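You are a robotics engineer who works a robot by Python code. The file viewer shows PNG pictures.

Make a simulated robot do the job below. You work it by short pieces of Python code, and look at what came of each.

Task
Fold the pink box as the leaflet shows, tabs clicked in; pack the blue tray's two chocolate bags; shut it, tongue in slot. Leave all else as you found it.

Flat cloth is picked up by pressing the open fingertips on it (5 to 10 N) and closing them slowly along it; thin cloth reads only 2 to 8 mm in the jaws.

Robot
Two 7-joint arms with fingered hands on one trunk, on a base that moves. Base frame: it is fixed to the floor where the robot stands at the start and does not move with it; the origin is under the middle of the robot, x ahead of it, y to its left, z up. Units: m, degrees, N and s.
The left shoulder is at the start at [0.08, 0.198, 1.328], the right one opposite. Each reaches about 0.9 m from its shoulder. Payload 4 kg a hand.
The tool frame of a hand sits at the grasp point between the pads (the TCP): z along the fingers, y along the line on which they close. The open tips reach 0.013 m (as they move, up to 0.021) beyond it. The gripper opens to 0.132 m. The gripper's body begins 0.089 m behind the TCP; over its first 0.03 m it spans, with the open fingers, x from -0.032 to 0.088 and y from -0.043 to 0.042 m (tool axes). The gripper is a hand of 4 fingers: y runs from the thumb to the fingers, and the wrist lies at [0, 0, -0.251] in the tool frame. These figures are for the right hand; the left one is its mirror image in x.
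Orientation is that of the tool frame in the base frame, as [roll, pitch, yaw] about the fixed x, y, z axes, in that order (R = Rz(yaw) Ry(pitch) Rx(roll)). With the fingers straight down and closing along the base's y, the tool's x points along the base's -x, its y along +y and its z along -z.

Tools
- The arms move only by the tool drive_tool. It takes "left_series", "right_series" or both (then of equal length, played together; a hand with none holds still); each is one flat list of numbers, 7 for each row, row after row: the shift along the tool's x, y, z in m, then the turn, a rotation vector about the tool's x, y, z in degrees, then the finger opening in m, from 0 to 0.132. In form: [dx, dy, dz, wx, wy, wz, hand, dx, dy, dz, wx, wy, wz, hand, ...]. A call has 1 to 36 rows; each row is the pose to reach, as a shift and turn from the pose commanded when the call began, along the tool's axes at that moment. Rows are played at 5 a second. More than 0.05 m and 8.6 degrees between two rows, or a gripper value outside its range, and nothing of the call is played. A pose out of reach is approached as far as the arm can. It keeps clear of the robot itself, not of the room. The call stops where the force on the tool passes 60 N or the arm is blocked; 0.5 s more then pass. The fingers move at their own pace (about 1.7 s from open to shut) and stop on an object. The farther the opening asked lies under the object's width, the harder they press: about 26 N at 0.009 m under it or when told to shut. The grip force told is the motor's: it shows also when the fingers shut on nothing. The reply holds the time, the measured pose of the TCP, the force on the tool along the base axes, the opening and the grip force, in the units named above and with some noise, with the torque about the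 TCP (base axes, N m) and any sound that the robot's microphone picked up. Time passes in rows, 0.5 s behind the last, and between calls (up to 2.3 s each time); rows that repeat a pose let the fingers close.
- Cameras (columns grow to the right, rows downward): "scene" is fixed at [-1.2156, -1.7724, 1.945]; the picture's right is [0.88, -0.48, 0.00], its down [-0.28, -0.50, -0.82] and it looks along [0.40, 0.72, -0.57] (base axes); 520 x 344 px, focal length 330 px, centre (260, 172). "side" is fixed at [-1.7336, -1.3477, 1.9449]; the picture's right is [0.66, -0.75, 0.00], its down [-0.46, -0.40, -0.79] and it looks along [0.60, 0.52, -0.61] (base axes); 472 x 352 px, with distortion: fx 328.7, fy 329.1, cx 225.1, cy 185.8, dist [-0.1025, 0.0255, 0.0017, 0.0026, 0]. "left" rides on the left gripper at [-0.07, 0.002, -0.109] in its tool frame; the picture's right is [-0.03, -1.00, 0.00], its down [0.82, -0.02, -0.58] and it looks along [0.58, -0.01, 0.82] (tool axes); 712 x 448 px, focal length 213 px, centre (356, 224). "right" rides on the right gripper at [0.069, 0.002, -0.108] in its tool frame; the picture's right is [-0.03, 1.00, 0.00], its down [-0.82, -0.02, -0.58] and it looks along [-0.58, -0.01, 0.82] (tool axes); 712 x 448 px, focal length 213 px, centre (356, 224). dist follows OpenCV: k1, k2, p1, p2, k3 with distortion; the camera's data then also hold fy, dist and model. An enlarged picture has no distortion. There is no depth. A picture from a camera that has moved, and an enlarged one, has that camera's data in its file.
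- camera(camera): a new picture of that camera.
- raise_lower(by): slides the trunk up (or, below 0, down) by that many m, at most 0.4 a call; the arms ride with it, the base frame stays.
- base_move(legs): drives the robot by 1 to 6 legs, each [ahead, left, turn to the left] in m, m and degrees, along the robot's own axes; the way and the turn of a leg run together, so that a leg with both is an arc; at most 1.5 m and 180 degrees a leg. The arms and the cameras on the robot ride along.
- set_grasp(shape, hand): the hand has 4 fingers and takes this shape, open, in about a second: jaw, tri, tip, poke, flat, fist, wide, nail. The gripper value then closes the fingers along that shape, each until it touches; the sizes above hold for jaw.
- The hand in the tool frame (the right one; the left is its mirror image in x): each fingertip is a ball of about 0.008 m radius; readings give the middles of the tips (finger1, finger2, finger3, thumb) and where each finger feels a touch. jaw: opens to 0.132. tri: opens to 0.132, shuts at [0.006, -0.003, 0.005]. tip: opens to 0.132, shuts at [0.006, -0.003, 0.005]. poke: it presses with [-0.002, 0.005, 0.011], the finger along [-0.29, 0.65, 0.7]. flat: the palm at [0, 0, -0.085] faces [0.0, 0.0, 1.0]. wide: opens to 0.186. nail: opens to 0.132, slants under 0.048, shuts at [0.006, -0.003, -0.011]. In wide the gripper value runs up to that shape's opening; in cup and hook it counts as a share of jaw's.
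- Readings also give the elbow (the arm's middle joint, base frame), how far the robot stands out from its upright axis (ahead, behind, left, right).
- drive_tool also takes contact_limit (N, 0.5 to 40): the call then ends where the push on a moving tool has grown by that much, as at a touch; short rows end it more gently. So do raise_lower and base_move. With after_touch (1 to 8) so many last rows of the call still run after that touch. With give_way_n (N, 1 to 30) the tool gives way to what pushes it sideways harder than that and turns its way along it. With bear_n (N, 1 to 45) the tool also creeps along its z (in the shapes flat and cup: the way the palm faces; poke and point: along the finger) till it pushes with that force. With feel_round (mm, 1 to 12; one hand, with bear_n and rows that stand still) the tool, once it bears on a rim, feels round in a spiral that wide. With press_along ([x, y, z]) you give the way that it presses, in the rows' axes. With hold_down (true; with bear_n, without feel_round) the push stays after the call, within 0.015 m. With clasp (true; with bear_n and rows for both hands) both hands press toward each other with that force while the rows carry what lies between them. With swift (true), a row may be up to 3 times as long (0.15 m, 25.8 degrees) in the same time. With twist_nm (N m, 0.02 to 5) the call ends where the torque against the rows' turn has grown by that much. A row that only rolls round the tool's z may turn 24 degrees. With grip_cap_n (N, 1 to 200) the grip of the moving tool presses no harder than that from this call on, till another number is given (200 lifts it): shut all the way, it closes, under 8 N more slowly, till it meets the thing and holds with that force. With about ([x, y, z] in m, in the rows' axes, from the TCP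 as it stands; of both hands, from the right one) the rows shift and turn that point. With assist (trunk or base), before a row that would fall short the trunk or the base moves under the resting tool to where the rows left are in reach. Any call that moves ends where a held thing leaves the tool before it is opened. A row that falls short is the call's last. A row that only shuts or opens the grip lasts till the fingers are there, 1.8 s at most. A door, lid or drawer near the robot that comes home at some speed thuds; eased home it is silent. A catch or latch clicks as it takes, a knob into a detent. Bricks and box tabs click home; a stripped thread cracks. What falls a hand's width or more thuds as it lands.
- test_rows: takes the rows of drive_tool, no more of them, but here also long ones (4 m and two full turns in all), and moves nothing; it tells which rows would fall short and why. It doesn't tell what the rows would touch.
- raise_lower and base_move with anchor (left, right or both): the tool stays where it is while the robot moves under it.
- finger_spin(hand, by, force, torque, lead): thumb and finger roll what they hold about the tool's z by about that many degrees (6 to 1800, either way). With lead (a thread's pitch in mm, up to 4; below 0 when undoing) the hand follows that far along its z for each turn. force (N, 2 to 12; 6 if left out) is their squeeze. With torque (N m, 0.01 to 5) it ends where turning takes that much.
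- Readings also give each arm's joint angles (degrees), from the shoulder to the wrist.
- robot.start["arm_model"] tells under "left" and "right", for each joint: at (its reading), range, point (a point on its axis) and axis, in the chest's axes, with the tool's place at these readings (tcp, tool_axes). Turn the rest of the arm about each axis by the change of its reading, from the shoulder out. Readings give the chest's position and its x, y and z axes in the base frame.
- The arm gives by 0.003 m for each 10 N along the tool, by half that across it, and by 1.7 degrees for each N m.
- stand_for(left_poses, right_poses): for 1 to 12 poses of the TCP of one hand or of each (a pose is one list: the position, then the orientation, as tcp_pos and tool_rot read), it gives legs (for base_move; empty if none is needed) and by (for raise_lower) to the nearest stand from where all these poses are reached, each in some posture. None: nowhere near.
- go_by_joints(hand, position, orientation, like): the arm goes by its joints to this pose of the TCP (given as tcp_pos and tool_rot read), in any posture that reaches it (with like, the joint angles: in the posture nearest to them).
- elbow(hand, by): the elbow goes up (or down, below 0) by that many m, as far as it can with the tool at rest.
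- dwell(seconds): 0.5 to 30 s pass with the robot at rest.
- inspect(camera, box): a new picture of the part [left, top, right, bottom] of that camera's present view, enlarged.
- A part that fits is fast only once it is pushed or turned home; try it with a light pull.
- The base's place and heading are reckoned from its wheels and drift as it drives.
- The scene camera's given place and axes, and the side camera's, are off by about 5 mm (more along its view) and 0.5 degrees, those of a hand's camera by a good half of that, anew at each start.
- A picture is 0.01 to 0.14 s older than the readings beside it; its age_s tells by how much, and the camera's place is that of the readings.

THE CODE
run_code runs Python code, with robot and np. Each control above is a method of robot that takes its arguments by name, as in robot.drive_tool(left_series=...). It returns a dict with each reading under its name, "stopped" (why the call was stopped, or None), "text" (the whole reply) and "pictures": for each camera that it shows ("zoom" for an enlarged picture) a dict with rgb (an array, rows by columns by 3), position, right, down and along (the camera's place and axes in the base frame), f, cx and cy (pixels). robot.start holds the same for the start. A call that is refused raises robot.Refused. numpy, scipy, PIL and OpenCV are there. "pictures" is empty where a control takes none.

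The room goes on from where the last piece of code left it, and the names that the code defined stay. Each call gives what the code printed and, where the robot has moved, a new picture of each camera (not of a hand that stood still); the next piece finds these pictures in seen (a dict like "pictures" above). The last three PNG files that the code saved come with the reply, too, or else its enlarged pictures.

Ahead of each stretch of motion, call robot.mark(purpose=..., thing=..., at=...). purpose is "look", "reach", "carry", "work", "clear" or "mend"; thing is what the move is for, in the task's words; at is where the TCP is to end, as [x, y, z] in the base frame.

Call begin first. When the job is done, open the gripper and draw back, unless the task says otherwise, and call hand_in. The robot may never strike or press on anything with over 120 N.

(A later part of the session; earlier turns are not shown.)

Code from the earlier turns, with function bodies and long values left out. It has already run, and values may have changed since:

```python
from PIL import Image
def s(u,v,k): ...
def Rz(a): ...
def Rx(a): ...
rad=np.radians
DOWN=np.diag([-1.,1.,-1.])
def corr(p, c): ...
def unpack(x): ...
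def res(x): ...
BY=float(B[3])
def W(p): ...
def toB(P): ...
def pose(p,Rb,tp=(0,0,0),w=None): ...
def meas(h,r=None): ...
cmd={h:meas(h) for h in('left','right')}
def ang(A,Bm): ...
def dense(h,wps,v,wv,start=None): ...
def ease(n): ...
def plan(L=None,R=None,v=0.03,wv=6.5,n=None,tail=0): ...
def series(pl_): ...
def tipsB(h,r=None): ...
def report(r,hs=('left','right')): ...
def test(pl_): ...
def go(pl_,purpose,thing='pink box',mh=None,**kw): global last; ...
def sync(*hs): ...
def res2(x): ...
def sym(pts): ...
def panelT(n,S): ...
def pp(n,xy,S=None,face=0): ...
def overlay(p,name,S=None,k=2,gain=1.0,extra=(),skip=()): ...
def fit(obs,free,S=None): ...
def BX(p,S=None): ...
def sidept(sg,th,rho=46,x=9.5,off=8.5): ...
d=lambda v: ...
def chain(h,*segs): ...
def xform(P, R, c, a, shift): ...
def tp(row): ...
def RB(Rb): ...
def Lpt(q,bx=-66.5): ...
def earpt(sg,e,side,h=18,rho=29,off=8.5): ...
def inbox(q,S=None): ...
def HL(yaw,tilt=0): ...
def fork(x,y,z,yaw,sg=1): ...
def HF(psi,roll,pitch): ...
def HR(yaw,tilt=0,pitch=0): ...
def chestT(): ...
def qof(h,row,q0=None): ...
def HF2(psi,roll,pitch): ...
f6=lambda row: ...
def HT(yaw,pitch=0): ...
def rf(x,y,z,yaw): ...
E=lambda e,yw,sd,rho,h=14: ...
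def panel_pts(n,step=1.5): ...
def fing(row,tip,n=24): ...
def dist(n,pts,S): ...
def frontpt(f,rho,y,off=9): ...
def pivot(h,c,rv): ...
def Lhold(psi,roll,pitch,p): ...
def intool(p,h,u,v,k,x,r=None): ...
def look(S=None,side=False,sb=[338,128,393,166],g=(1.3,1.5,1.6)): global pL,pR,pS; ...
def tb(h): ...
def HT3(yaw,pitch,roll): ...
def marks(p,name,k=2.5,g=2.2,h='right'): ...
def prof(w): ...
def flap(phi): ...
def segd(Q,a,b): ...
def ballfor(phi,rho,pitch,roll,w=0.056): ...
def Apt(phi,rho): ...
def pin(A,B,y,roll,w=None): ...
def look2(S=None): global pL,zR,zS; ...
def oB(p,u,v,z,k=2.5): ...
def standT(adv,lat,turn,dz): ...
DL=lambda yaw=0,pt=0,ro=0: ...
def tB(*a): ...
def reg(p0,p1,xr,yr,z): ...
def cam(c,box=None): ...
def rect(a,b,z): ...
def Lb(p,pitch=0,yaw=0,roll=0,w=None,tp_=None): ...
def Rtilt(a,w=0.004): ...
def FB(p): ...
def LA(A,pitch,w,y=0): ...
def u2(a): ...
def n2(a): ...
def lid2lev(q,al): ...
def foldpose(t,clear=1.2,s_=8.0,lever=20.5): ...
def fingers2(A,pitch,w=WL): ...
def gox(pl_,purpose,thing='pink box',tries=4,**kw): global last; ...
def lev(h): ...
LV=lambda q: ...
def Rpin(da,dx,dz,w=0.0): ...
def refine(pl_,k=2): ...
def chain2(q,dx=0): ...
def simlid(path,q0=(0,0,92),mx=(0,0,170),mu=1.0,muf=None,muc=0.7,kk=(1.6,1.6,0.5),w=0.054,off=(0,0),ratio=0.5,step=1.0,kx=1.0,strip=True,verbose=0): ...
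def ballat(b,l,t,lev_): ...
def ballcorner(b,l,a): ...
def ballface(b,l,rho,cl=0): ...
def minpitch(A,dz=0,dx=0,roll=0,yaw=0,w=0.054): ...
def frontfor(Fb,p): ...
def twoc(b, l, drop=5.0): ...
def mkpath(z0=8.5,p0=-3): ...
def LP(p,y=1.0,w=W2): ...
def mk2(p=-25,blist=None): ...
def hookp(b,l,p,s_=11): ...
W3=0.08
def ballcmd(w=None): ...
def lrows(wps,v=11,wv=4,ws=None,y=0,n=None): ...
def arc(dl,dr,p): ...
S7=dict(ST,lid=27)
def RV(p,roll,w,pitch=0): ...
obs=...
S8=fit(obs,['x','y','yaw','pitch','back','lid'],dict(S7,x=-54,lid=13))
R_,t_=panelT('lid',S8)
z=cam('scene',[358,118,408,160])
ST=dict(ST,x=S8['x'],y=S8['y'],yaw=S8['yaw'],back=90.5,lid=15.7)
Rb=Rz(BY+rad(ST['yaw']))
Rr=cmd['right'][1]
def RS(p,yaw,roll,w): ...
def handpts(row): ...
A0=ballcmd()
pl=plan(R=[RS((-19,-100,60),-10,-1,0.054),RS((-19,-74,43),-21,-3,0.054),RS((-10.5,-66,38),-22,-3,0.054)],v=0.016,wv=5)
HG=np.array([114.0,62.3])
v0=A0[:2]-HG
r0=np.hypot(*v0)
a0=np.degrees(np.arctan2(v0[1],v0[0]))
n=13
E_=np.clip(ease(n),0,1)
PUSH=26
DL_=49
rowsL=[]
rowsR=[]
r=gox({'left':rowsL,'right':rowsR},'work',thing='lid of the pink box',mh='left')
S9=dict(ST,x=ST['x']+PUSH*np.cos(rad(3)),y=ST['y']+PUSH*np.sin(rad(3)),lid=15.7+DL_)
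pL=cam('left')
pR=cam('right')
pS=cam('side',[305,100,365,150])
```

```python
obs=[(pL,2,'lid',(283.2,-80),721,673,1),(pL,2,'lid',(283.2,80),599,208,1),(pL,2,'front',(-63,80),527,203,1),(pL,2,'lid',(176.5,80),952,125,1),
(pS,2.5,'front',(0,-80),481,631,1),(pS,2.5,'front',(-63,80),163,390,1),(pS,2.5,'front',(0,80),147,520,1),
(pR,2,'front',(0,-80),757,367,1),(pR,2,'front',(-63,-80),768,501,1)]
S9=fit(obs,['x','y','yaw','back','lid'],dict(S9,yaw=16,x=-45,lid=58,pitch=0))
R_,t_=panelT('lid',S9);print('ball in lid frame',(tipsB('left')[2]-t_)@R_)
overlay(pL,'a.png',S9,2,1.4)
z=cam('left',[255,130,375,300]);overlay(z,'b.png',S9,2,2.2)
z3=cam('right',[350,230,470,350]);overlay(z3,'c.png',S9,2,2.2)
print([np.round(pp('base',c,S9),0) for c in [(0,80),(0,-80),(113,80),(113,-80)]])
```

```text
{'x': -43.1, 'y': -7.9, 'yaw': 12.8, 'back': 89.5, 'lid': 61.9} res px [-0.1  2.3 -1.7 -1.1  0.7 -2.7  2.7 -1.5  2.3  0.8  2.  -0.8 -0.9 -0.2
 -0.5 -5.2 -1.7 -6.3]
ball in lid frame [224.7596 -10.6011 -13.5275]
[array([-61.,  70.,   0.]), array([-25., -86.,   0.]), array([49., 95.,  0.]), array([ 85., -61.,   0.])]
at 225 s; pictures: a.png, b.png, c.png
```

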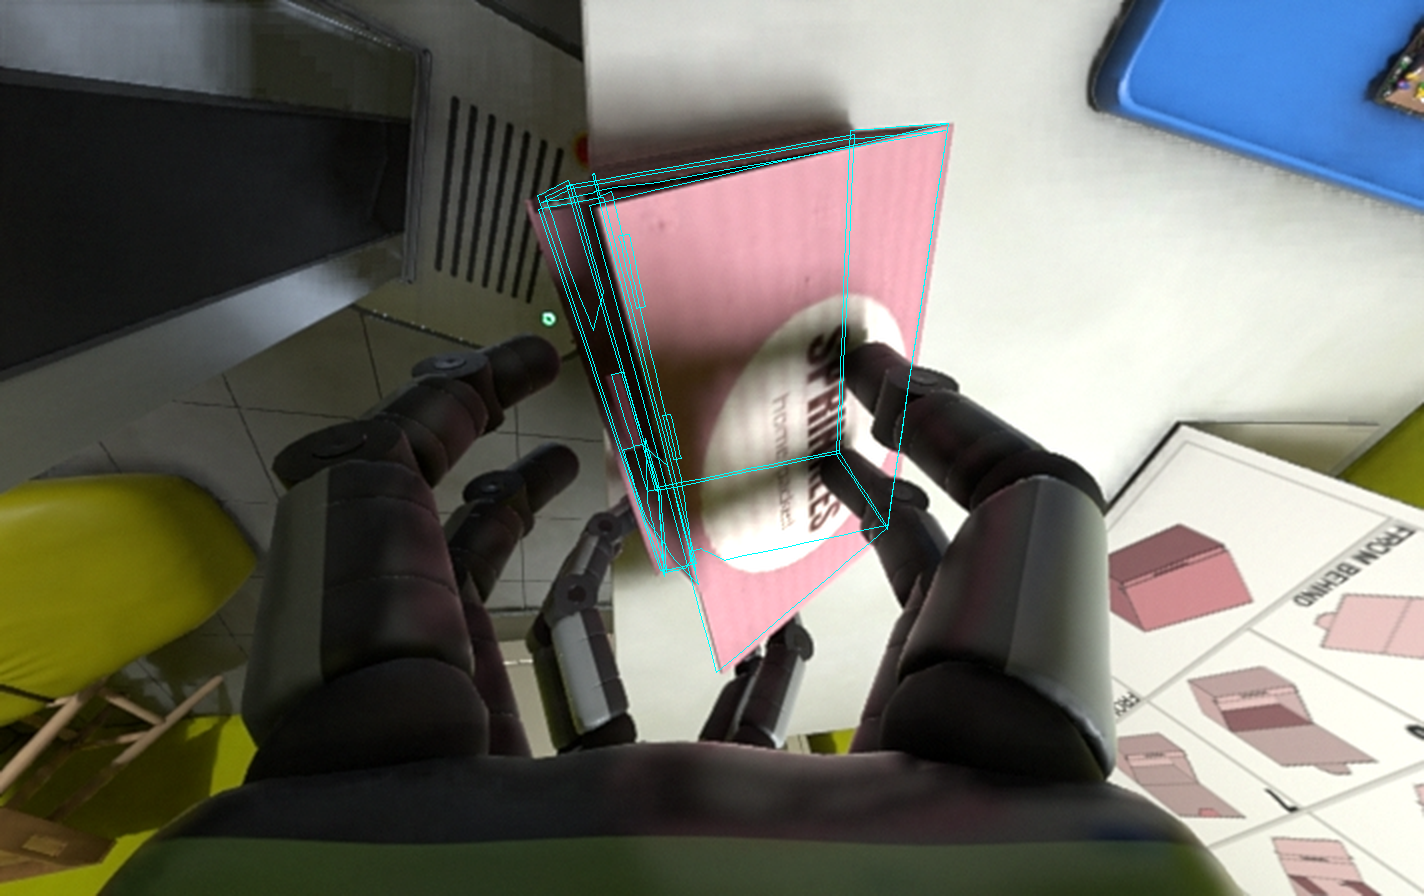

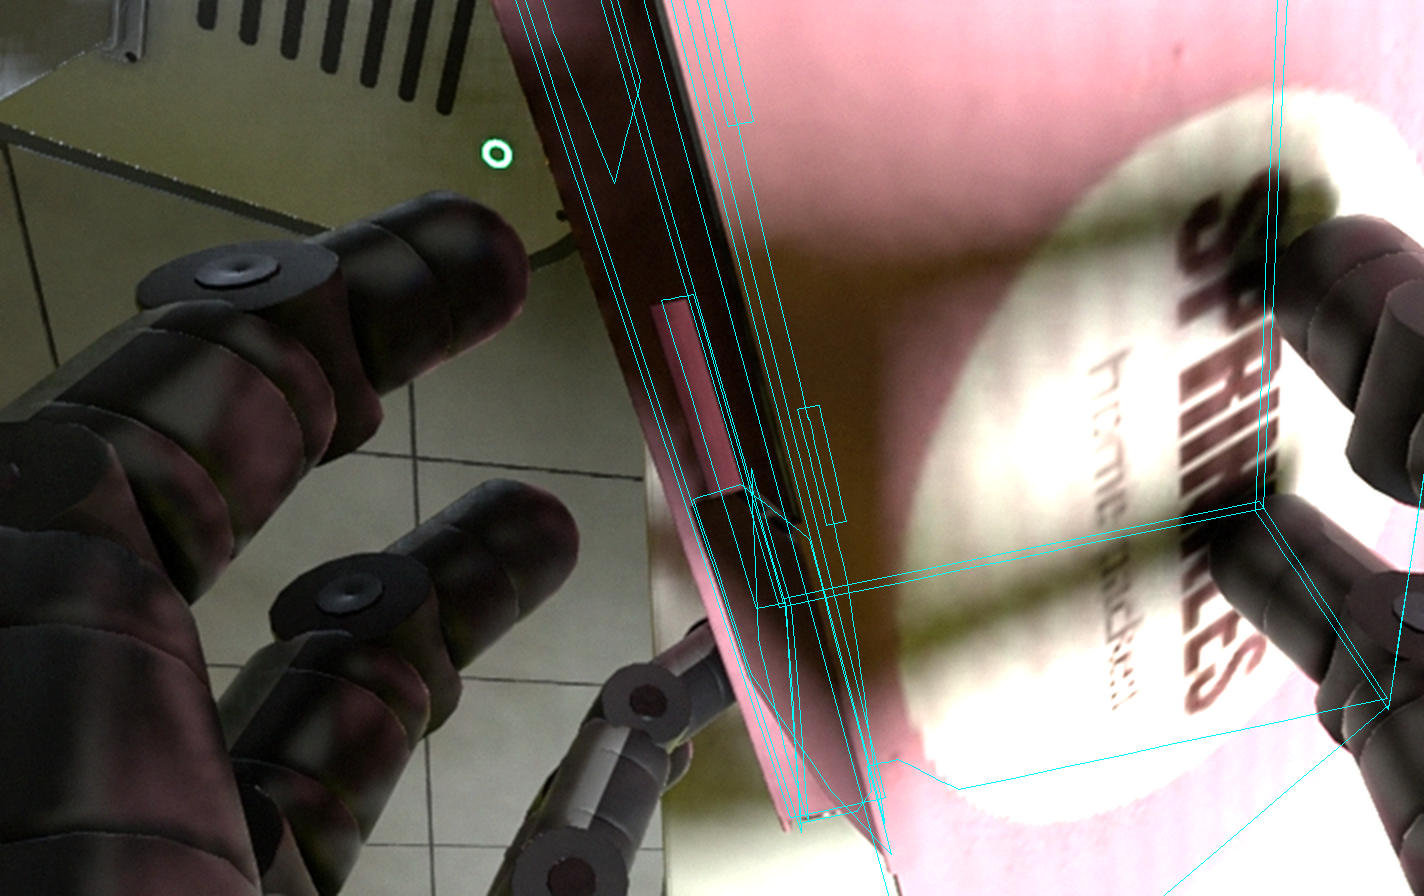

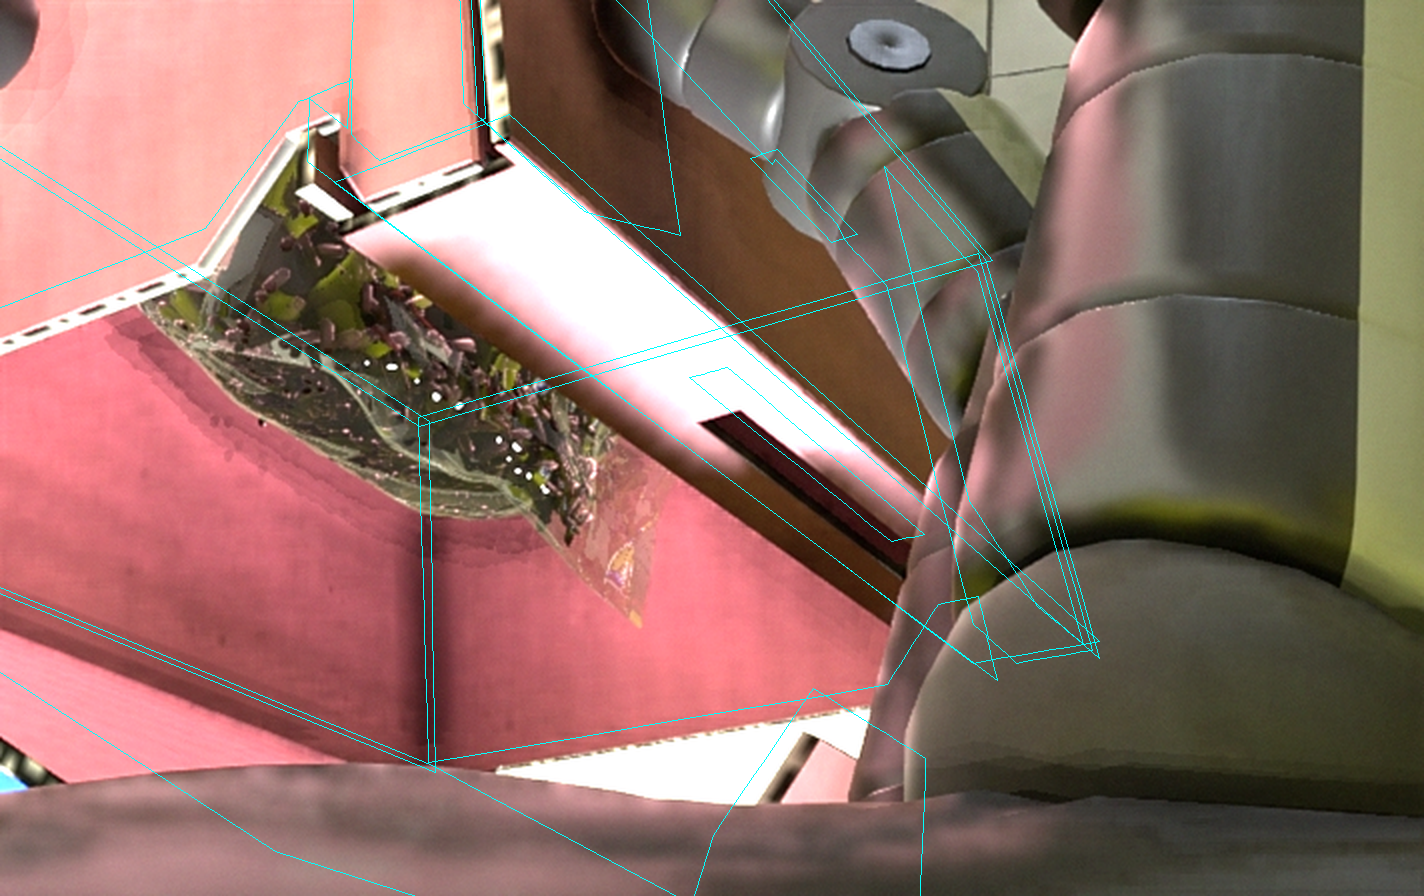

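```python
Rb_old=Rb.copy()
ST=dict(S9);Rb=Rz(BY+rad(ST['yaw']))
sync('left','right');TL=lev('left');TR=lev('right')
A0=ballcmd();print(A0)
def RW(p,roll,w,yaw=0): return (W(FB(p)),Rb@Rz(rad(yaw))@Rx(rad(roll))@Rz(rad(90))@DOWN,w)
print(np.round(Rb.T@cmd['right'][1],2),np.round(Rb.T@RW((0,0,0),14,0.054)[1],2),np.round(LV(toB(cmd['right'][0])),1))
for p,roll,yaw in [((2,-122,62),14,0),((2,-122,62),10,0),((5,-122,62),14,-4),((2,-122,50),14,0),((2,-122,70),20,0)]:
    row=RW(p,roll,0.054,yaw);q,e=qof('right',row);X,rr=handpts(row)
    cpos=row[0]+row[1]@np.array([0.069,0.002,-0.108])
    def uv(pt):
        v=row[1].T@(W(FB(pt))-cpos);ax=np.array([[-0.03,1,0],[-0.82,-0.02,-0.58],[-0.58,-0.01,0.82]])@v;return np.round([356+213*ax[0]/ax[2],224+213*ax[1]/ax[2]])
    print(p,roll,yaw,np.round(q),round(e,1),'maxy',np.round((X[:,1]+rr).max()),'cam',np.round(LV(toB(cpos))),uv((7,0,63)),uv((10,0,95)))
```

```text
left tips level [[-10.5, 40.7, 81.9], [-16.9, 5.8, 81.5], [77.0, -10.6, 96.1], [83.6, 26.1, 94.9]]
right tips level [[-30.2, -88.9, 28.6], [-8.9, -60.3, 36.1], [46.3, -101.1, 39.2], [26.7, -129.9, 30.8]]
[ 77.2012  95.0973   8.3171 -10.127 ]
[[-0.57 -0.81  0.16]
 [-0.79  0.59  0.18]
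 [-0.24 -0.03 -0.97]] [[-0.   -1.    0.  ]
 [-0.97  0.    0.24]
 [-0.24  0.   -0.97]] [  7.5 -96.   39.1]
(2, -122, 62) 14 0 [-25. -29.  32.  95. 151. 123. -48.] 0.0 maxy -94.0 cam [   0. -215.  150.] [355. 296.] [352. 330.]
(2, -122, 62) 10 0 [-29. -30.  33.  95. 148. 123. -45.] 0.0 maxy -94.0 cam [   0. -209.  156.] [355. 304.] [351. 339.]
(5, -122, 62) 14 -4 [-25. -29.  31.  96. 152. 122. -44.] 0.0 maxy -91.0 cam [  -3. -215.  150.] [366. 296.] [364. 330.]
(2, -122, 50) 14 0 [-25. -28.  30.  94. 153. 121. -47.] 0.0 maxy -94.0 cam [   0. -215.  138.] [355. 308.] [352. 344.]
(2, -122, 70) 20 0 [-20. -29.  33.  94. 155. 127. -54.] 0.0 maxy -94.0 cam [  -0. -224.  148.] [355. 277.] [352. 308.]
at 225 s; pictures: none, as the robot has not moved
```

```python
HG=np.array([114.5,62.3]);v0=A0[:2]-HG;r0=np.hypot(*v0);a0=np.degrees(np.arctan2(v0[1],v0[0]));print(r0,a0)
def LY(A,p,yaw,w,y): return pose(FB((A[0],y,A[1])),HF2(yaw,0,p),(18,-(w*500+8),5.2),w)
wl=[LY(HG+(r0-0.9)*u2(a0+3.7),5,-5,W3,A0[3]),LY(HG+(r0-1.8)*u2(a0+7.5),2,0,W3,A0[3])]
pl=plan(L=wl,R=[RW((3,-108,52),17,0.054,-18),RW((4,-123,68),20,0.054)],v=0.012,wv=5)
print(len(pl['left']))
r=gox(pl,'work',thing='lid of the pink box',mh='left');lev('left');lev('right')
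print(np.round(Rb.T@np.array(r['left_force']),1),np.round(Rb.T@np.array(r['left_wrist_torque']),2))
S10=dict(ST,lid=70.5)
pL=cam('left');overlay(pL,'a.png',S10,2,1.4)
zR=cam('right',[296,235,416,325]);overlay(zR,'b.png',S10,2,1.6)
zL=cam('left',[265,150,385,300]);overlay(zL,'c.png',S10,2,2.0)
```

```text
49.667519109813384 138.67446926008256
9
stopped: None clock 227.1
   left_force: [0.9, -0.1, 1.3]
   left_wrist_torque: [-0.02, -0.07, 0.03]
   left_width: 0.0804
   left_finger_force: 0.1
   left_touch: [-, -, [0.0185, -0.0493, 0.0144], -]
   left_joint angles: [-36.6, -51.8, 44.1, 106.3, 136.4, 121.1, 27.2]
   right_force: [0.6, -0.2, -0.4]
   right_wrist_torque: [-0.01, 0.0, 0.02]
   right_width: 0.0533
   right_finger_force: 0.2
   right_joint angles: [-19.8, -26.8, 29.1, 96.8, 153.8, 128.9, -55.1]
   left joints allow a turn about the tool's z of: [200.0, -150.0]
   right joints allow a turn about the tool's z of: [220.0, -120.0]
left tcpB [-19.7   5.6  92.8] err [-0.8 -0.1  0.3] 0.15 tipsB [[-70.0, 12.0, 86.2], [-62.7, -22.7, 86.0], [31.3, -1.4, 88.6], [23.3, 34.6, 89.0]]
right tcpB [ -10.3 -127.4   69.9] err [ 1.7 -0.5  1.9] 0.3 tipsB [[-41.1, -149.9, 58.6], [-48.3, -116.5, 70.2], [19.2, -101.8, 71.1], [27.4, -134.5, 58.9]]
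left tips level [[-21.9, 25.4, 86.2], [-22.4, -10.1, 86.0], [73.9, -10.1, 88.6], [74.1, 26.8, 89.0]]
right tips level [[-29.4, -138.9, 58.6], [-29.1, -104.8, 70.2], [40.0, -105.4, 71.1], [40.8, -139.1, 58.9]]
[ 0.9 -0.1  1.3] [-0.02 -0.07  0.03]
at 227 s; pictures: scene, right, left, side, a.png, b.png, c.png
```

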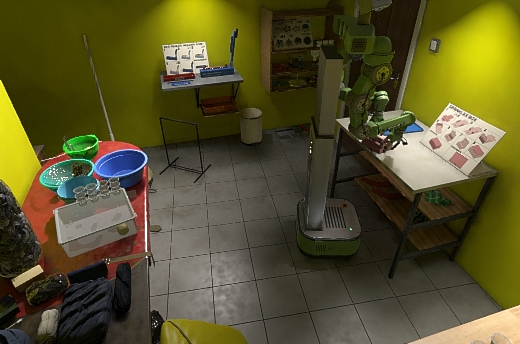

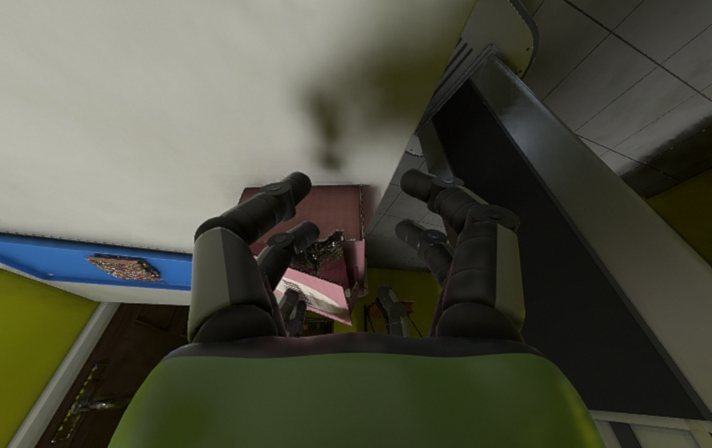

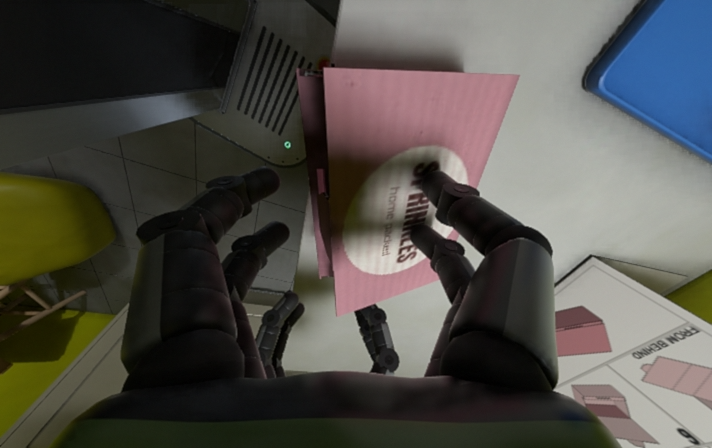

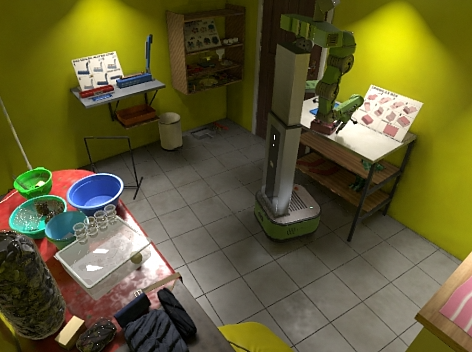

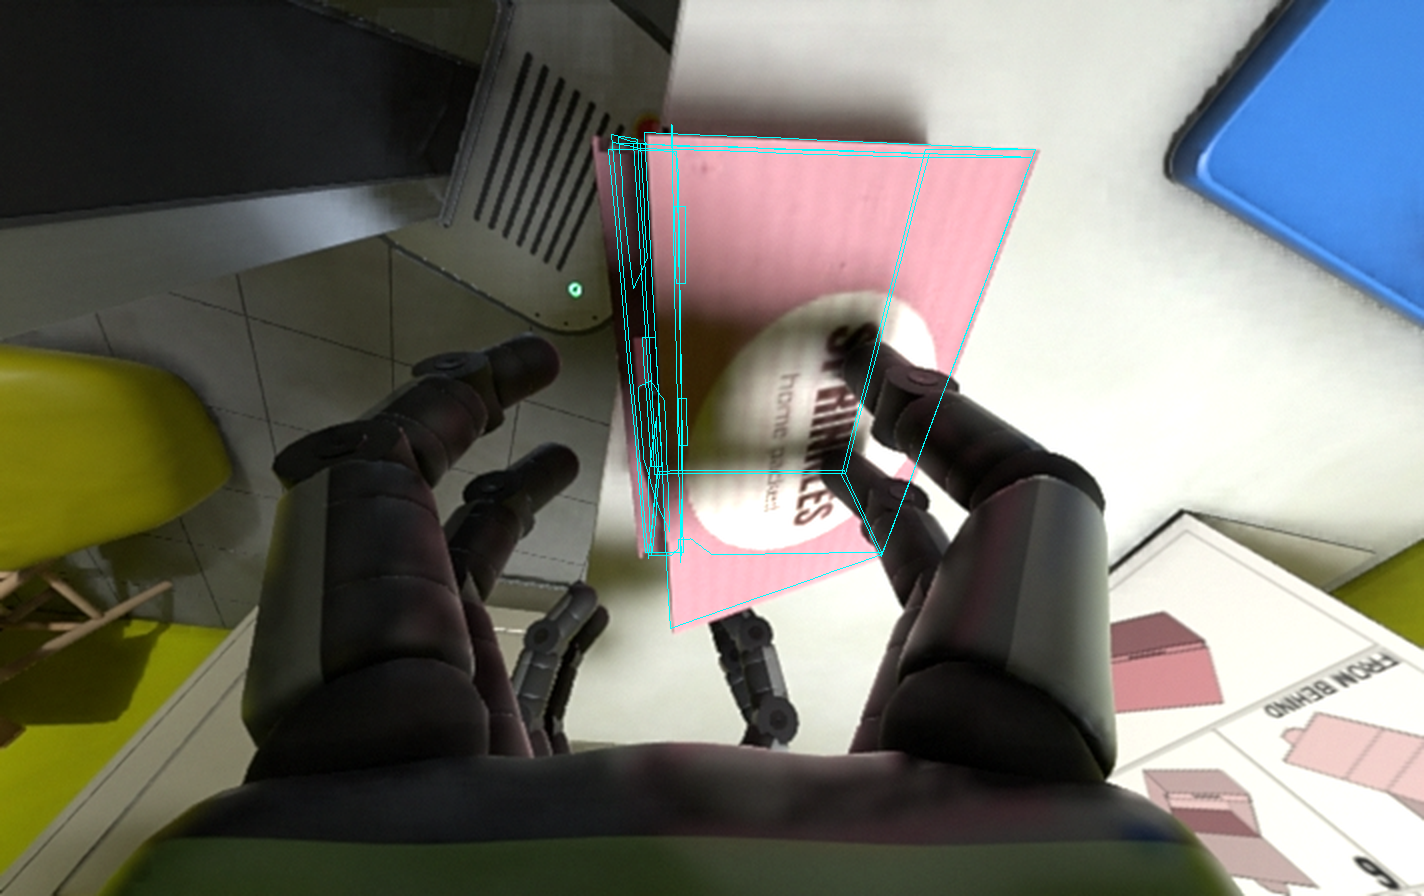

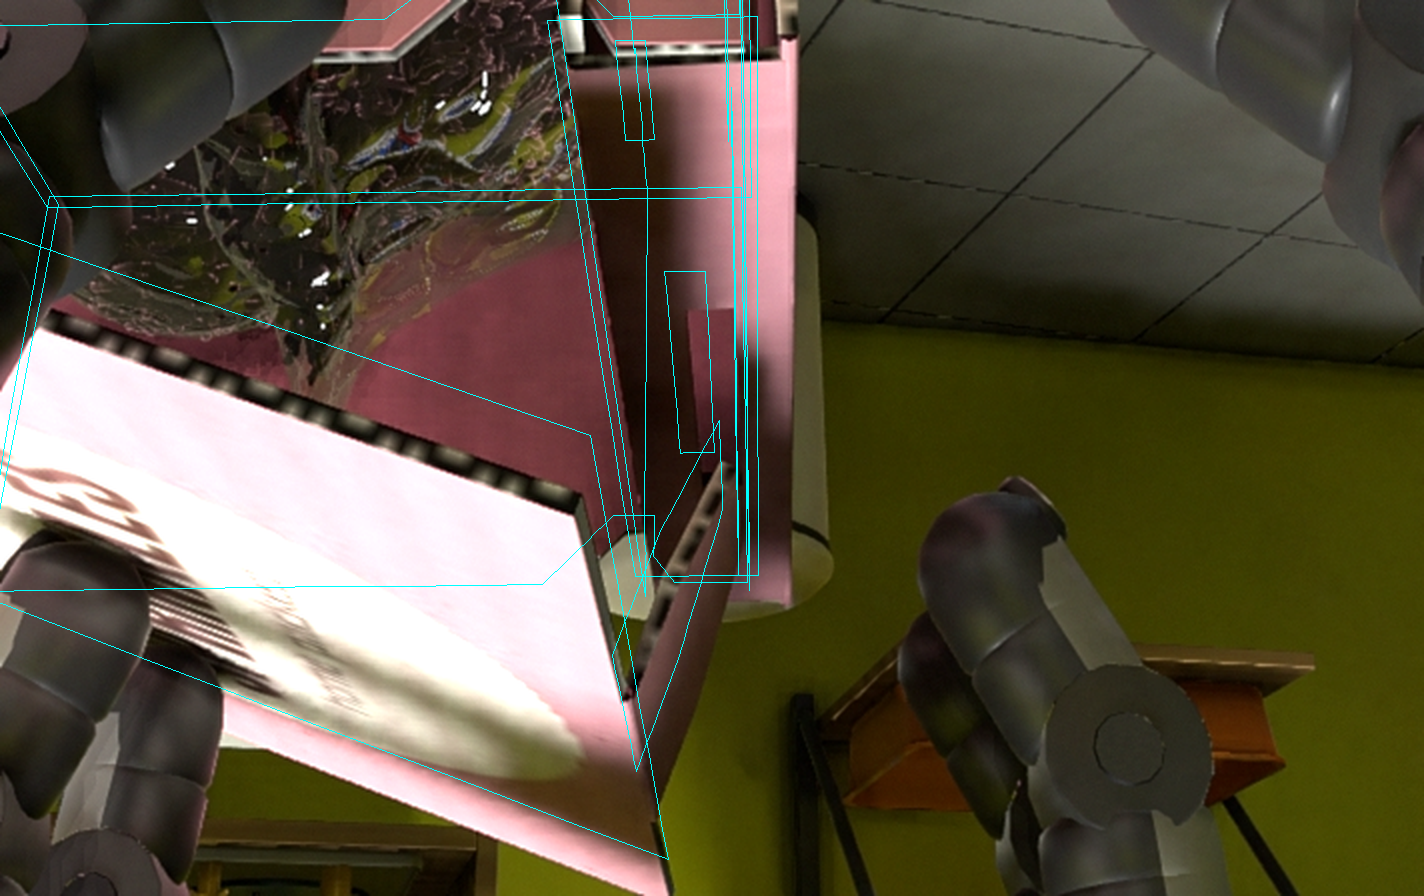

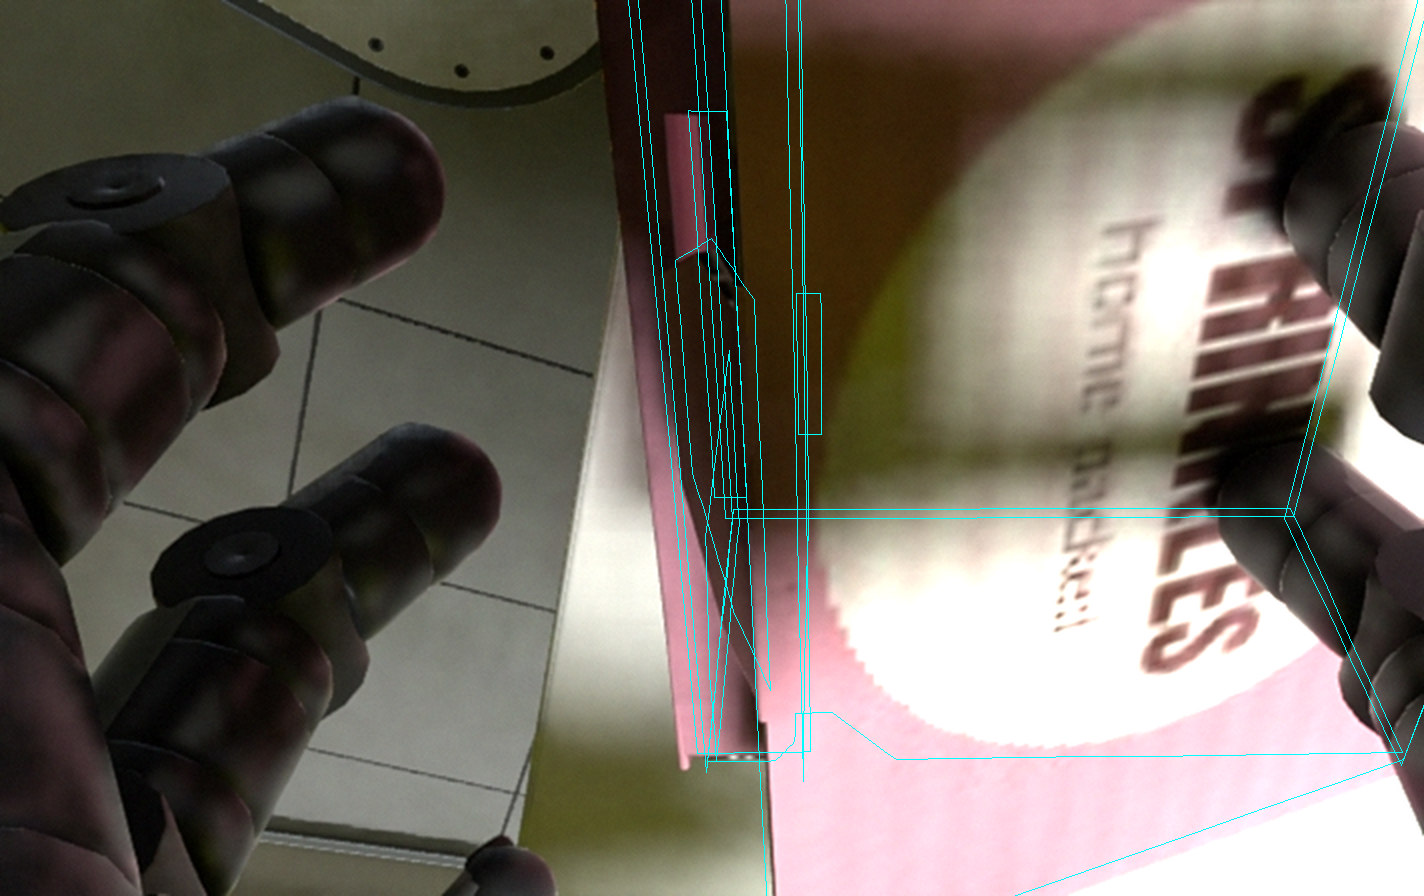

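```python
def plain(p,name,k=2,g=1.0,gam=1.0):
    I=np.clip((p['rgb']/255.)**gam*g,0,1);Image.fromarray((I*255).astype('u1')).resize((int(p['rgb'].shape[1]*k),int(p['rgb'].shape[0]*k)),Image.LANCZOS).save(name)
zR=cam('right',[320,250,400,315]);plain(zR,'a.png',2,1.1,0.6)
zL=cam('left',[295,160,365,250]);plain(zL,'b.png',2,1.2,0.5)
pR=cam('right',[230,170,430,335]);plain(pR,'c.png',2,1.1,0.7)
```

```text
at 227 s; pictures: a.png, b.png, c.png
```

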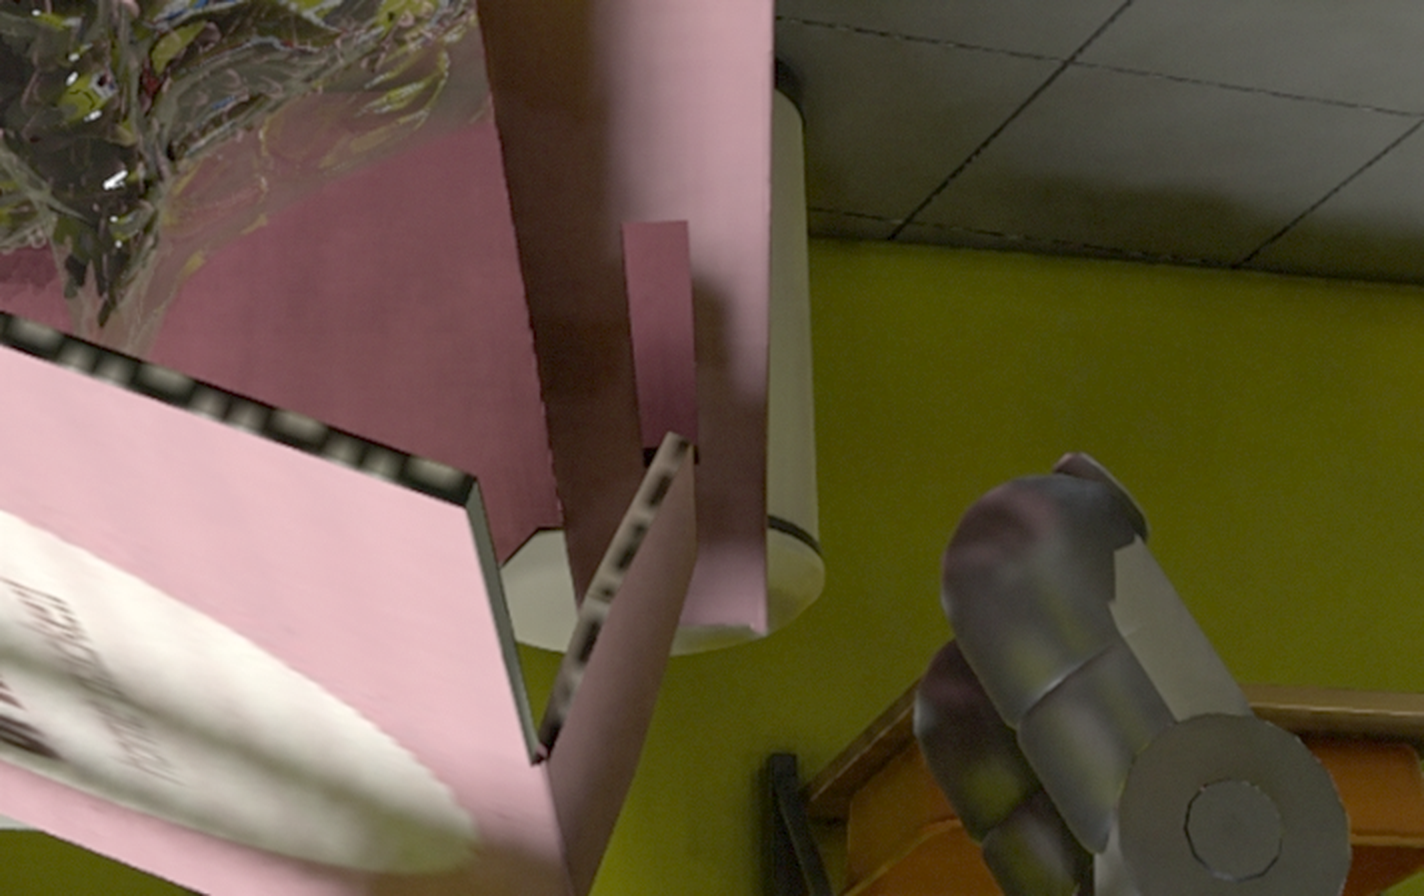

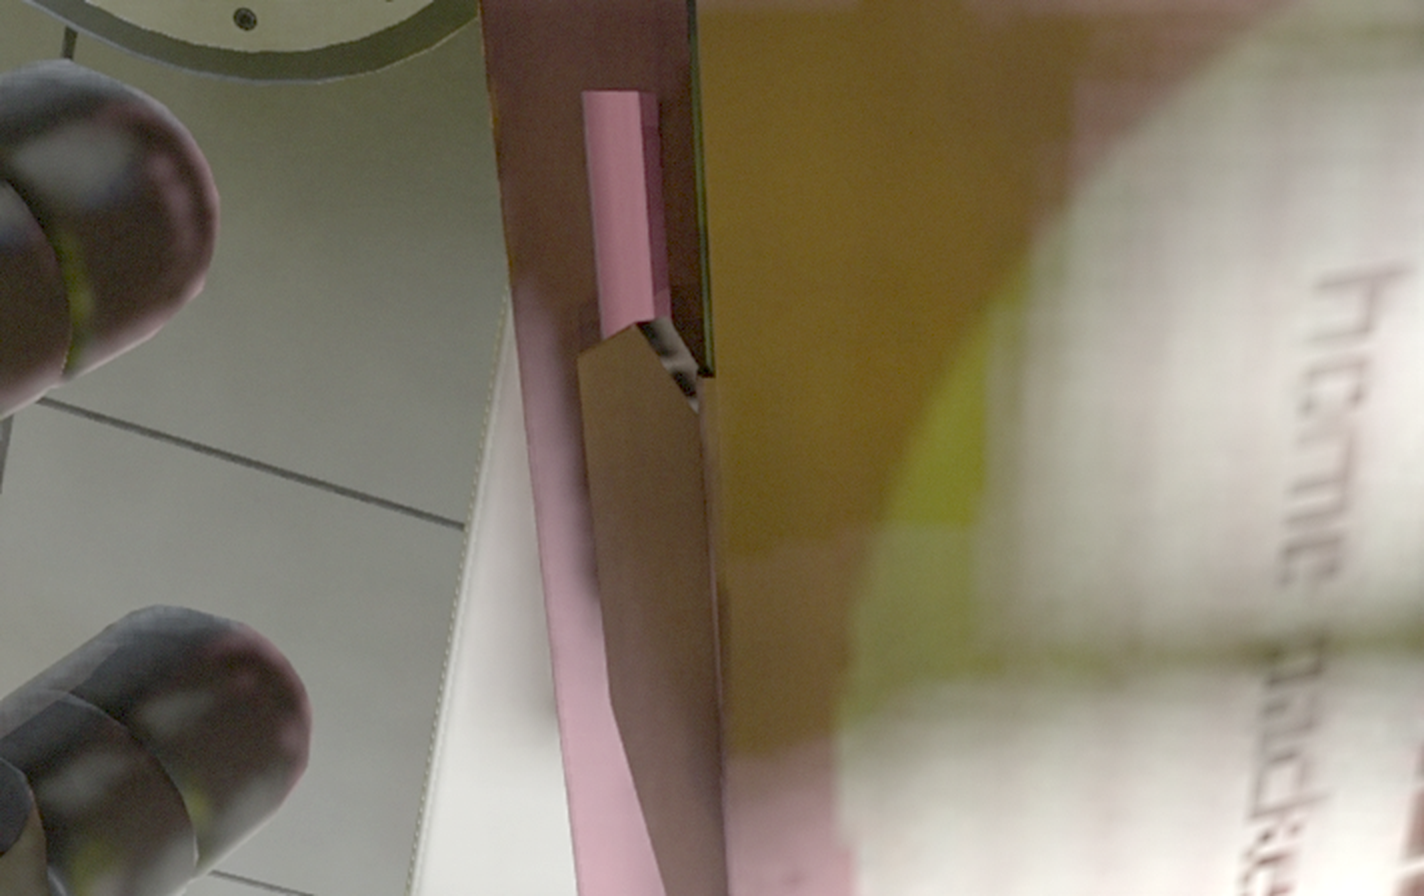

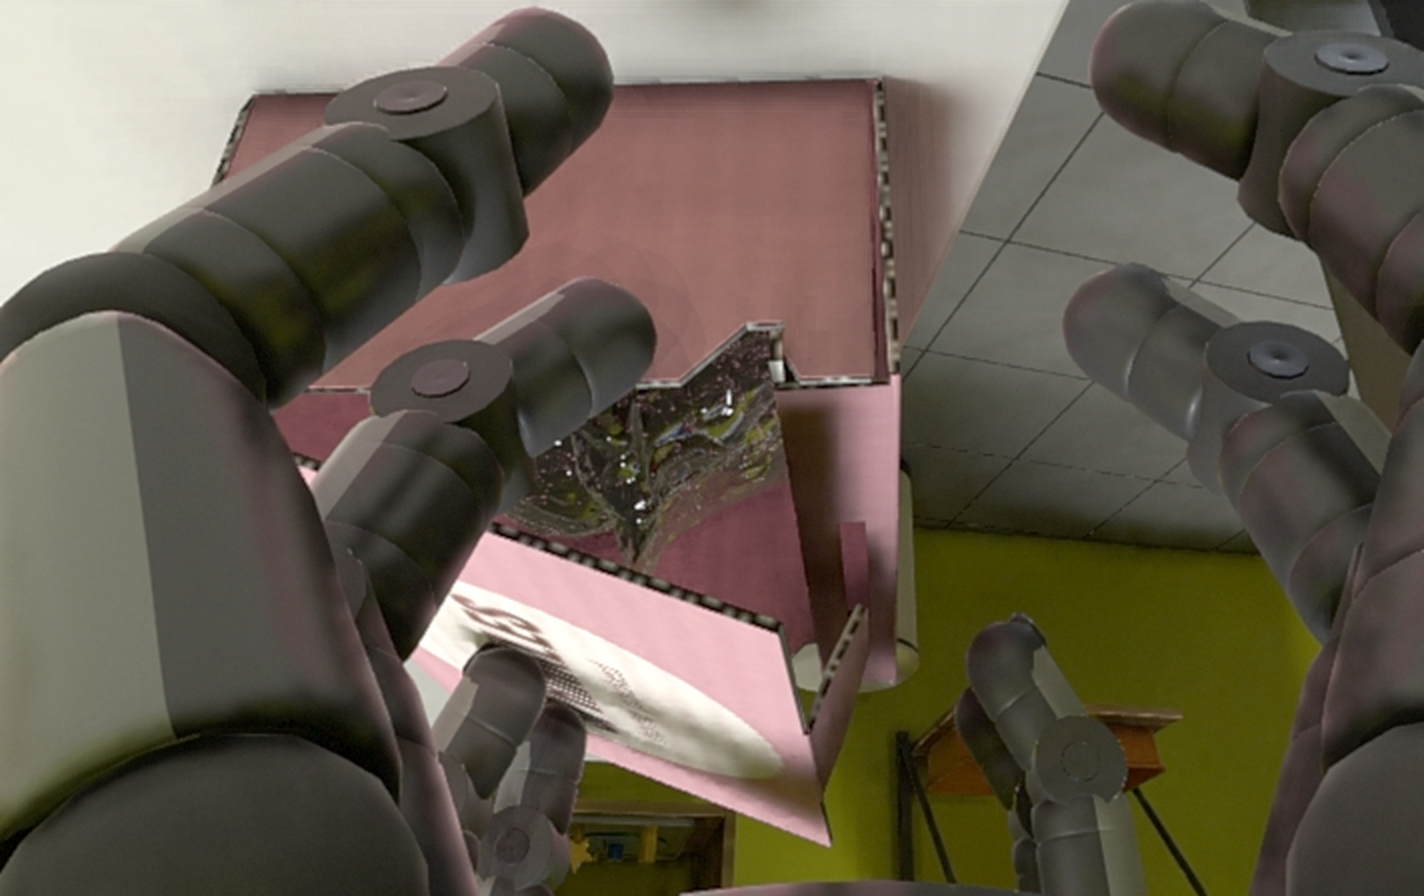

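```python
def ony(p,u,v,y,k=2):
    uv=s(u,v,k);d_=p['along']+p['right']*(uv[0]-p['cx'])/p['f']+p['down']*(uv[1]-p['cy'])/p['f']
    o=LV(toB(p['position']));e=LV(toB(p['position']+d_*0.1))-o
    return np.round(o+e*(y-o[1])/e[1],1)
print('cams',LV(toB(zR['position'])),LV(toB(zL['position'])))
for nm,u,v,y in [('slot near rear',622,223,-26.7),('slot near front',688,221,-26.7),('slot far rear',644,465,26.7),('slot far front',697,463,26.7),('front edge far',766,633,80),
 ('tip inner',668,432,-14.3),('tip outer',693,444,-14.3),('tip far outer',695,560,14.3),('lid corner lower',474,476,-80),('lid corner upper',466,503,-80),('tongue root outer',550,752,-24),('tongue shoulder',609,604,-24)]: print('R',nm,ony(zR,u,v,y))
for nm,u,v,y in [('slot front',582,91,26.7),('slot rear',657,92,26.7),('tip outer',578,356,14.3),('tip outer far',611,706,-14.3),('shoulder',636,323,24),('root',697,405,24)]: print('L',nm,ony(zL,u,v,y))
for nm,u,v,y in [('front top',901,375,-80),('front bottom',884,77,-80),('back bottom',248,95,-80),('lid far',831,845,80)]: print('R2',nm,ony(pR,u,v,y))
```

```text
cams [   1.6456 -228.9049  152.512 ] [ 21.373   77.8028 196.2195]
R slot near rear [  7.3 -26.7  64.8]
R slot near front [  2.5 -26.7  64.7]
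R slot far rear [ 6.9 26.7 64.6]
R slot far front [ 2.2 26.7 64.5]
R front edge far [-4.6 80.  64.1]
R tip inner [  4.2 -14.3  76.2]
R tip outer [  2.4 -14.3  77.1]
R tip far outer [ 2.4 14.3 76.9]
R lid corner lower [ 13.5 -80.  101.8]
R lid corner upper [ 13.8 -80.  103.2]
R tongue root outer [ 12.2 -24.  101.6]
R tongue shoulder [  8.3 -24.   91.8]
L slot front [ 2.9 26.7 61.6]
L slot rear [ 7.8 26.7 61.6]
L tip outer [ 3.1 14.3 74.9]
L tip outer far [  3.1 -14.3  73.8]
L shoulder [ 8.7 24.  89.4]
L root [12.6 24.  98.8]
R2 front top [ -3.3 -80.   64.6]
R2 front bottom [ -2.1 -80.    2.6]
R2 back bottom [112.2 -80.    4.3]
R2 lid far [ 12.4  80.  102.7]
at 227 s; pictures: none, as the robot has not moved
```

```python
sync('left');A0=ballcmd();TH=158.6;HG=np.array([113.3,62.3])
v0=A0[:2]-HG;rho=v0@u2(TH);dd=-v0@n2(TH);print(A0,rho,dd)
def onlid(th,rho_,p): return (*(HG+rho_*u2(th)-dd*n2(th)),p)
rows=lrows([onlid(TH+2,rho-2.5,A0[2]),onlid(TH+4,rho-6,A0[2])],y=A0[3],n=4)
r=gox({'left':rows},'work',thing='tongue');lev('left')
print(np.round(Rb.T@np.array(r['left_force']),1),np.round(Rb.T@np.array(r['left_wrist_torque']),2))
zR=cam('right',[320,250,400,315]);plain(zR,'a.png',2,1.1,0.6)
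zL=cam('left',[295,160,365,250]);plain(zL,'b.png',2,1.2,0.5)
pR=cam('right',[230,170,430,335]);plain(pR,'c.png',2,1.1,0.7)
```

```text
[ 73.8929  89.3232   2.1    -10.0309] 46.55037718936194 10.781324499098755
stopped: None clock 228.2
   left_force: [0.0, 0.5, 1.3]
   left_wrist_torque: [-0.07, -0.07, -0.02]
   left_width: 0.0801
   left_finger_force: 0.1
   left_touch: [-, -, [0.0198, -0.0502, 0.0134], -]
   left_joint angles: [-35.3, -51.3, 43.6, 105.7, 136.9, 120.2, 26.5]
   right_force: [-0.5, -0.1, -0.3]
   right_wrist_torque: [0.0, 0.0, 0.01]
   right_width: 0.0533
   right_finger_force: 0.0
   right_joint angles: [-19.9, -26.8, 29.1, 96.8, 153.7, 128.9, -55.0]
   left joints allow a turn about the tool's z of: [200.0, -150.0]
left tcpB [-16.    6.8  88.5] err [-0.1  0.4  0.3] 0.38 tipsB [[-66.3, 13.4, 81.7], [-59.1, -21.3, 81.5], [35.4, -0.1, 84.9], [27.2, 35.7, 84.9]]
right tcpB [ -10.4 -127.3   69.9] err [ 1.5 -0.4  1.9] 0.26 tipsB [[-41.2, -149.8, 58.7], [-48.4, -116.5, 70.2], [19.1, -101.7, 71.0], [27.3, -134.4, 58.9]]
left tips level [[-17.9, 25.9, 81.7], [-18.6, -9.6, 81.5], [78.3, -9.7, 84.9], [78.1, 27.0, 84.9]]
[0.  0.5 1.3] [-0.07 -0.07 -0.02]
at 228 s; pictures: scene, left, side, a.png, b.png, c.png
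```

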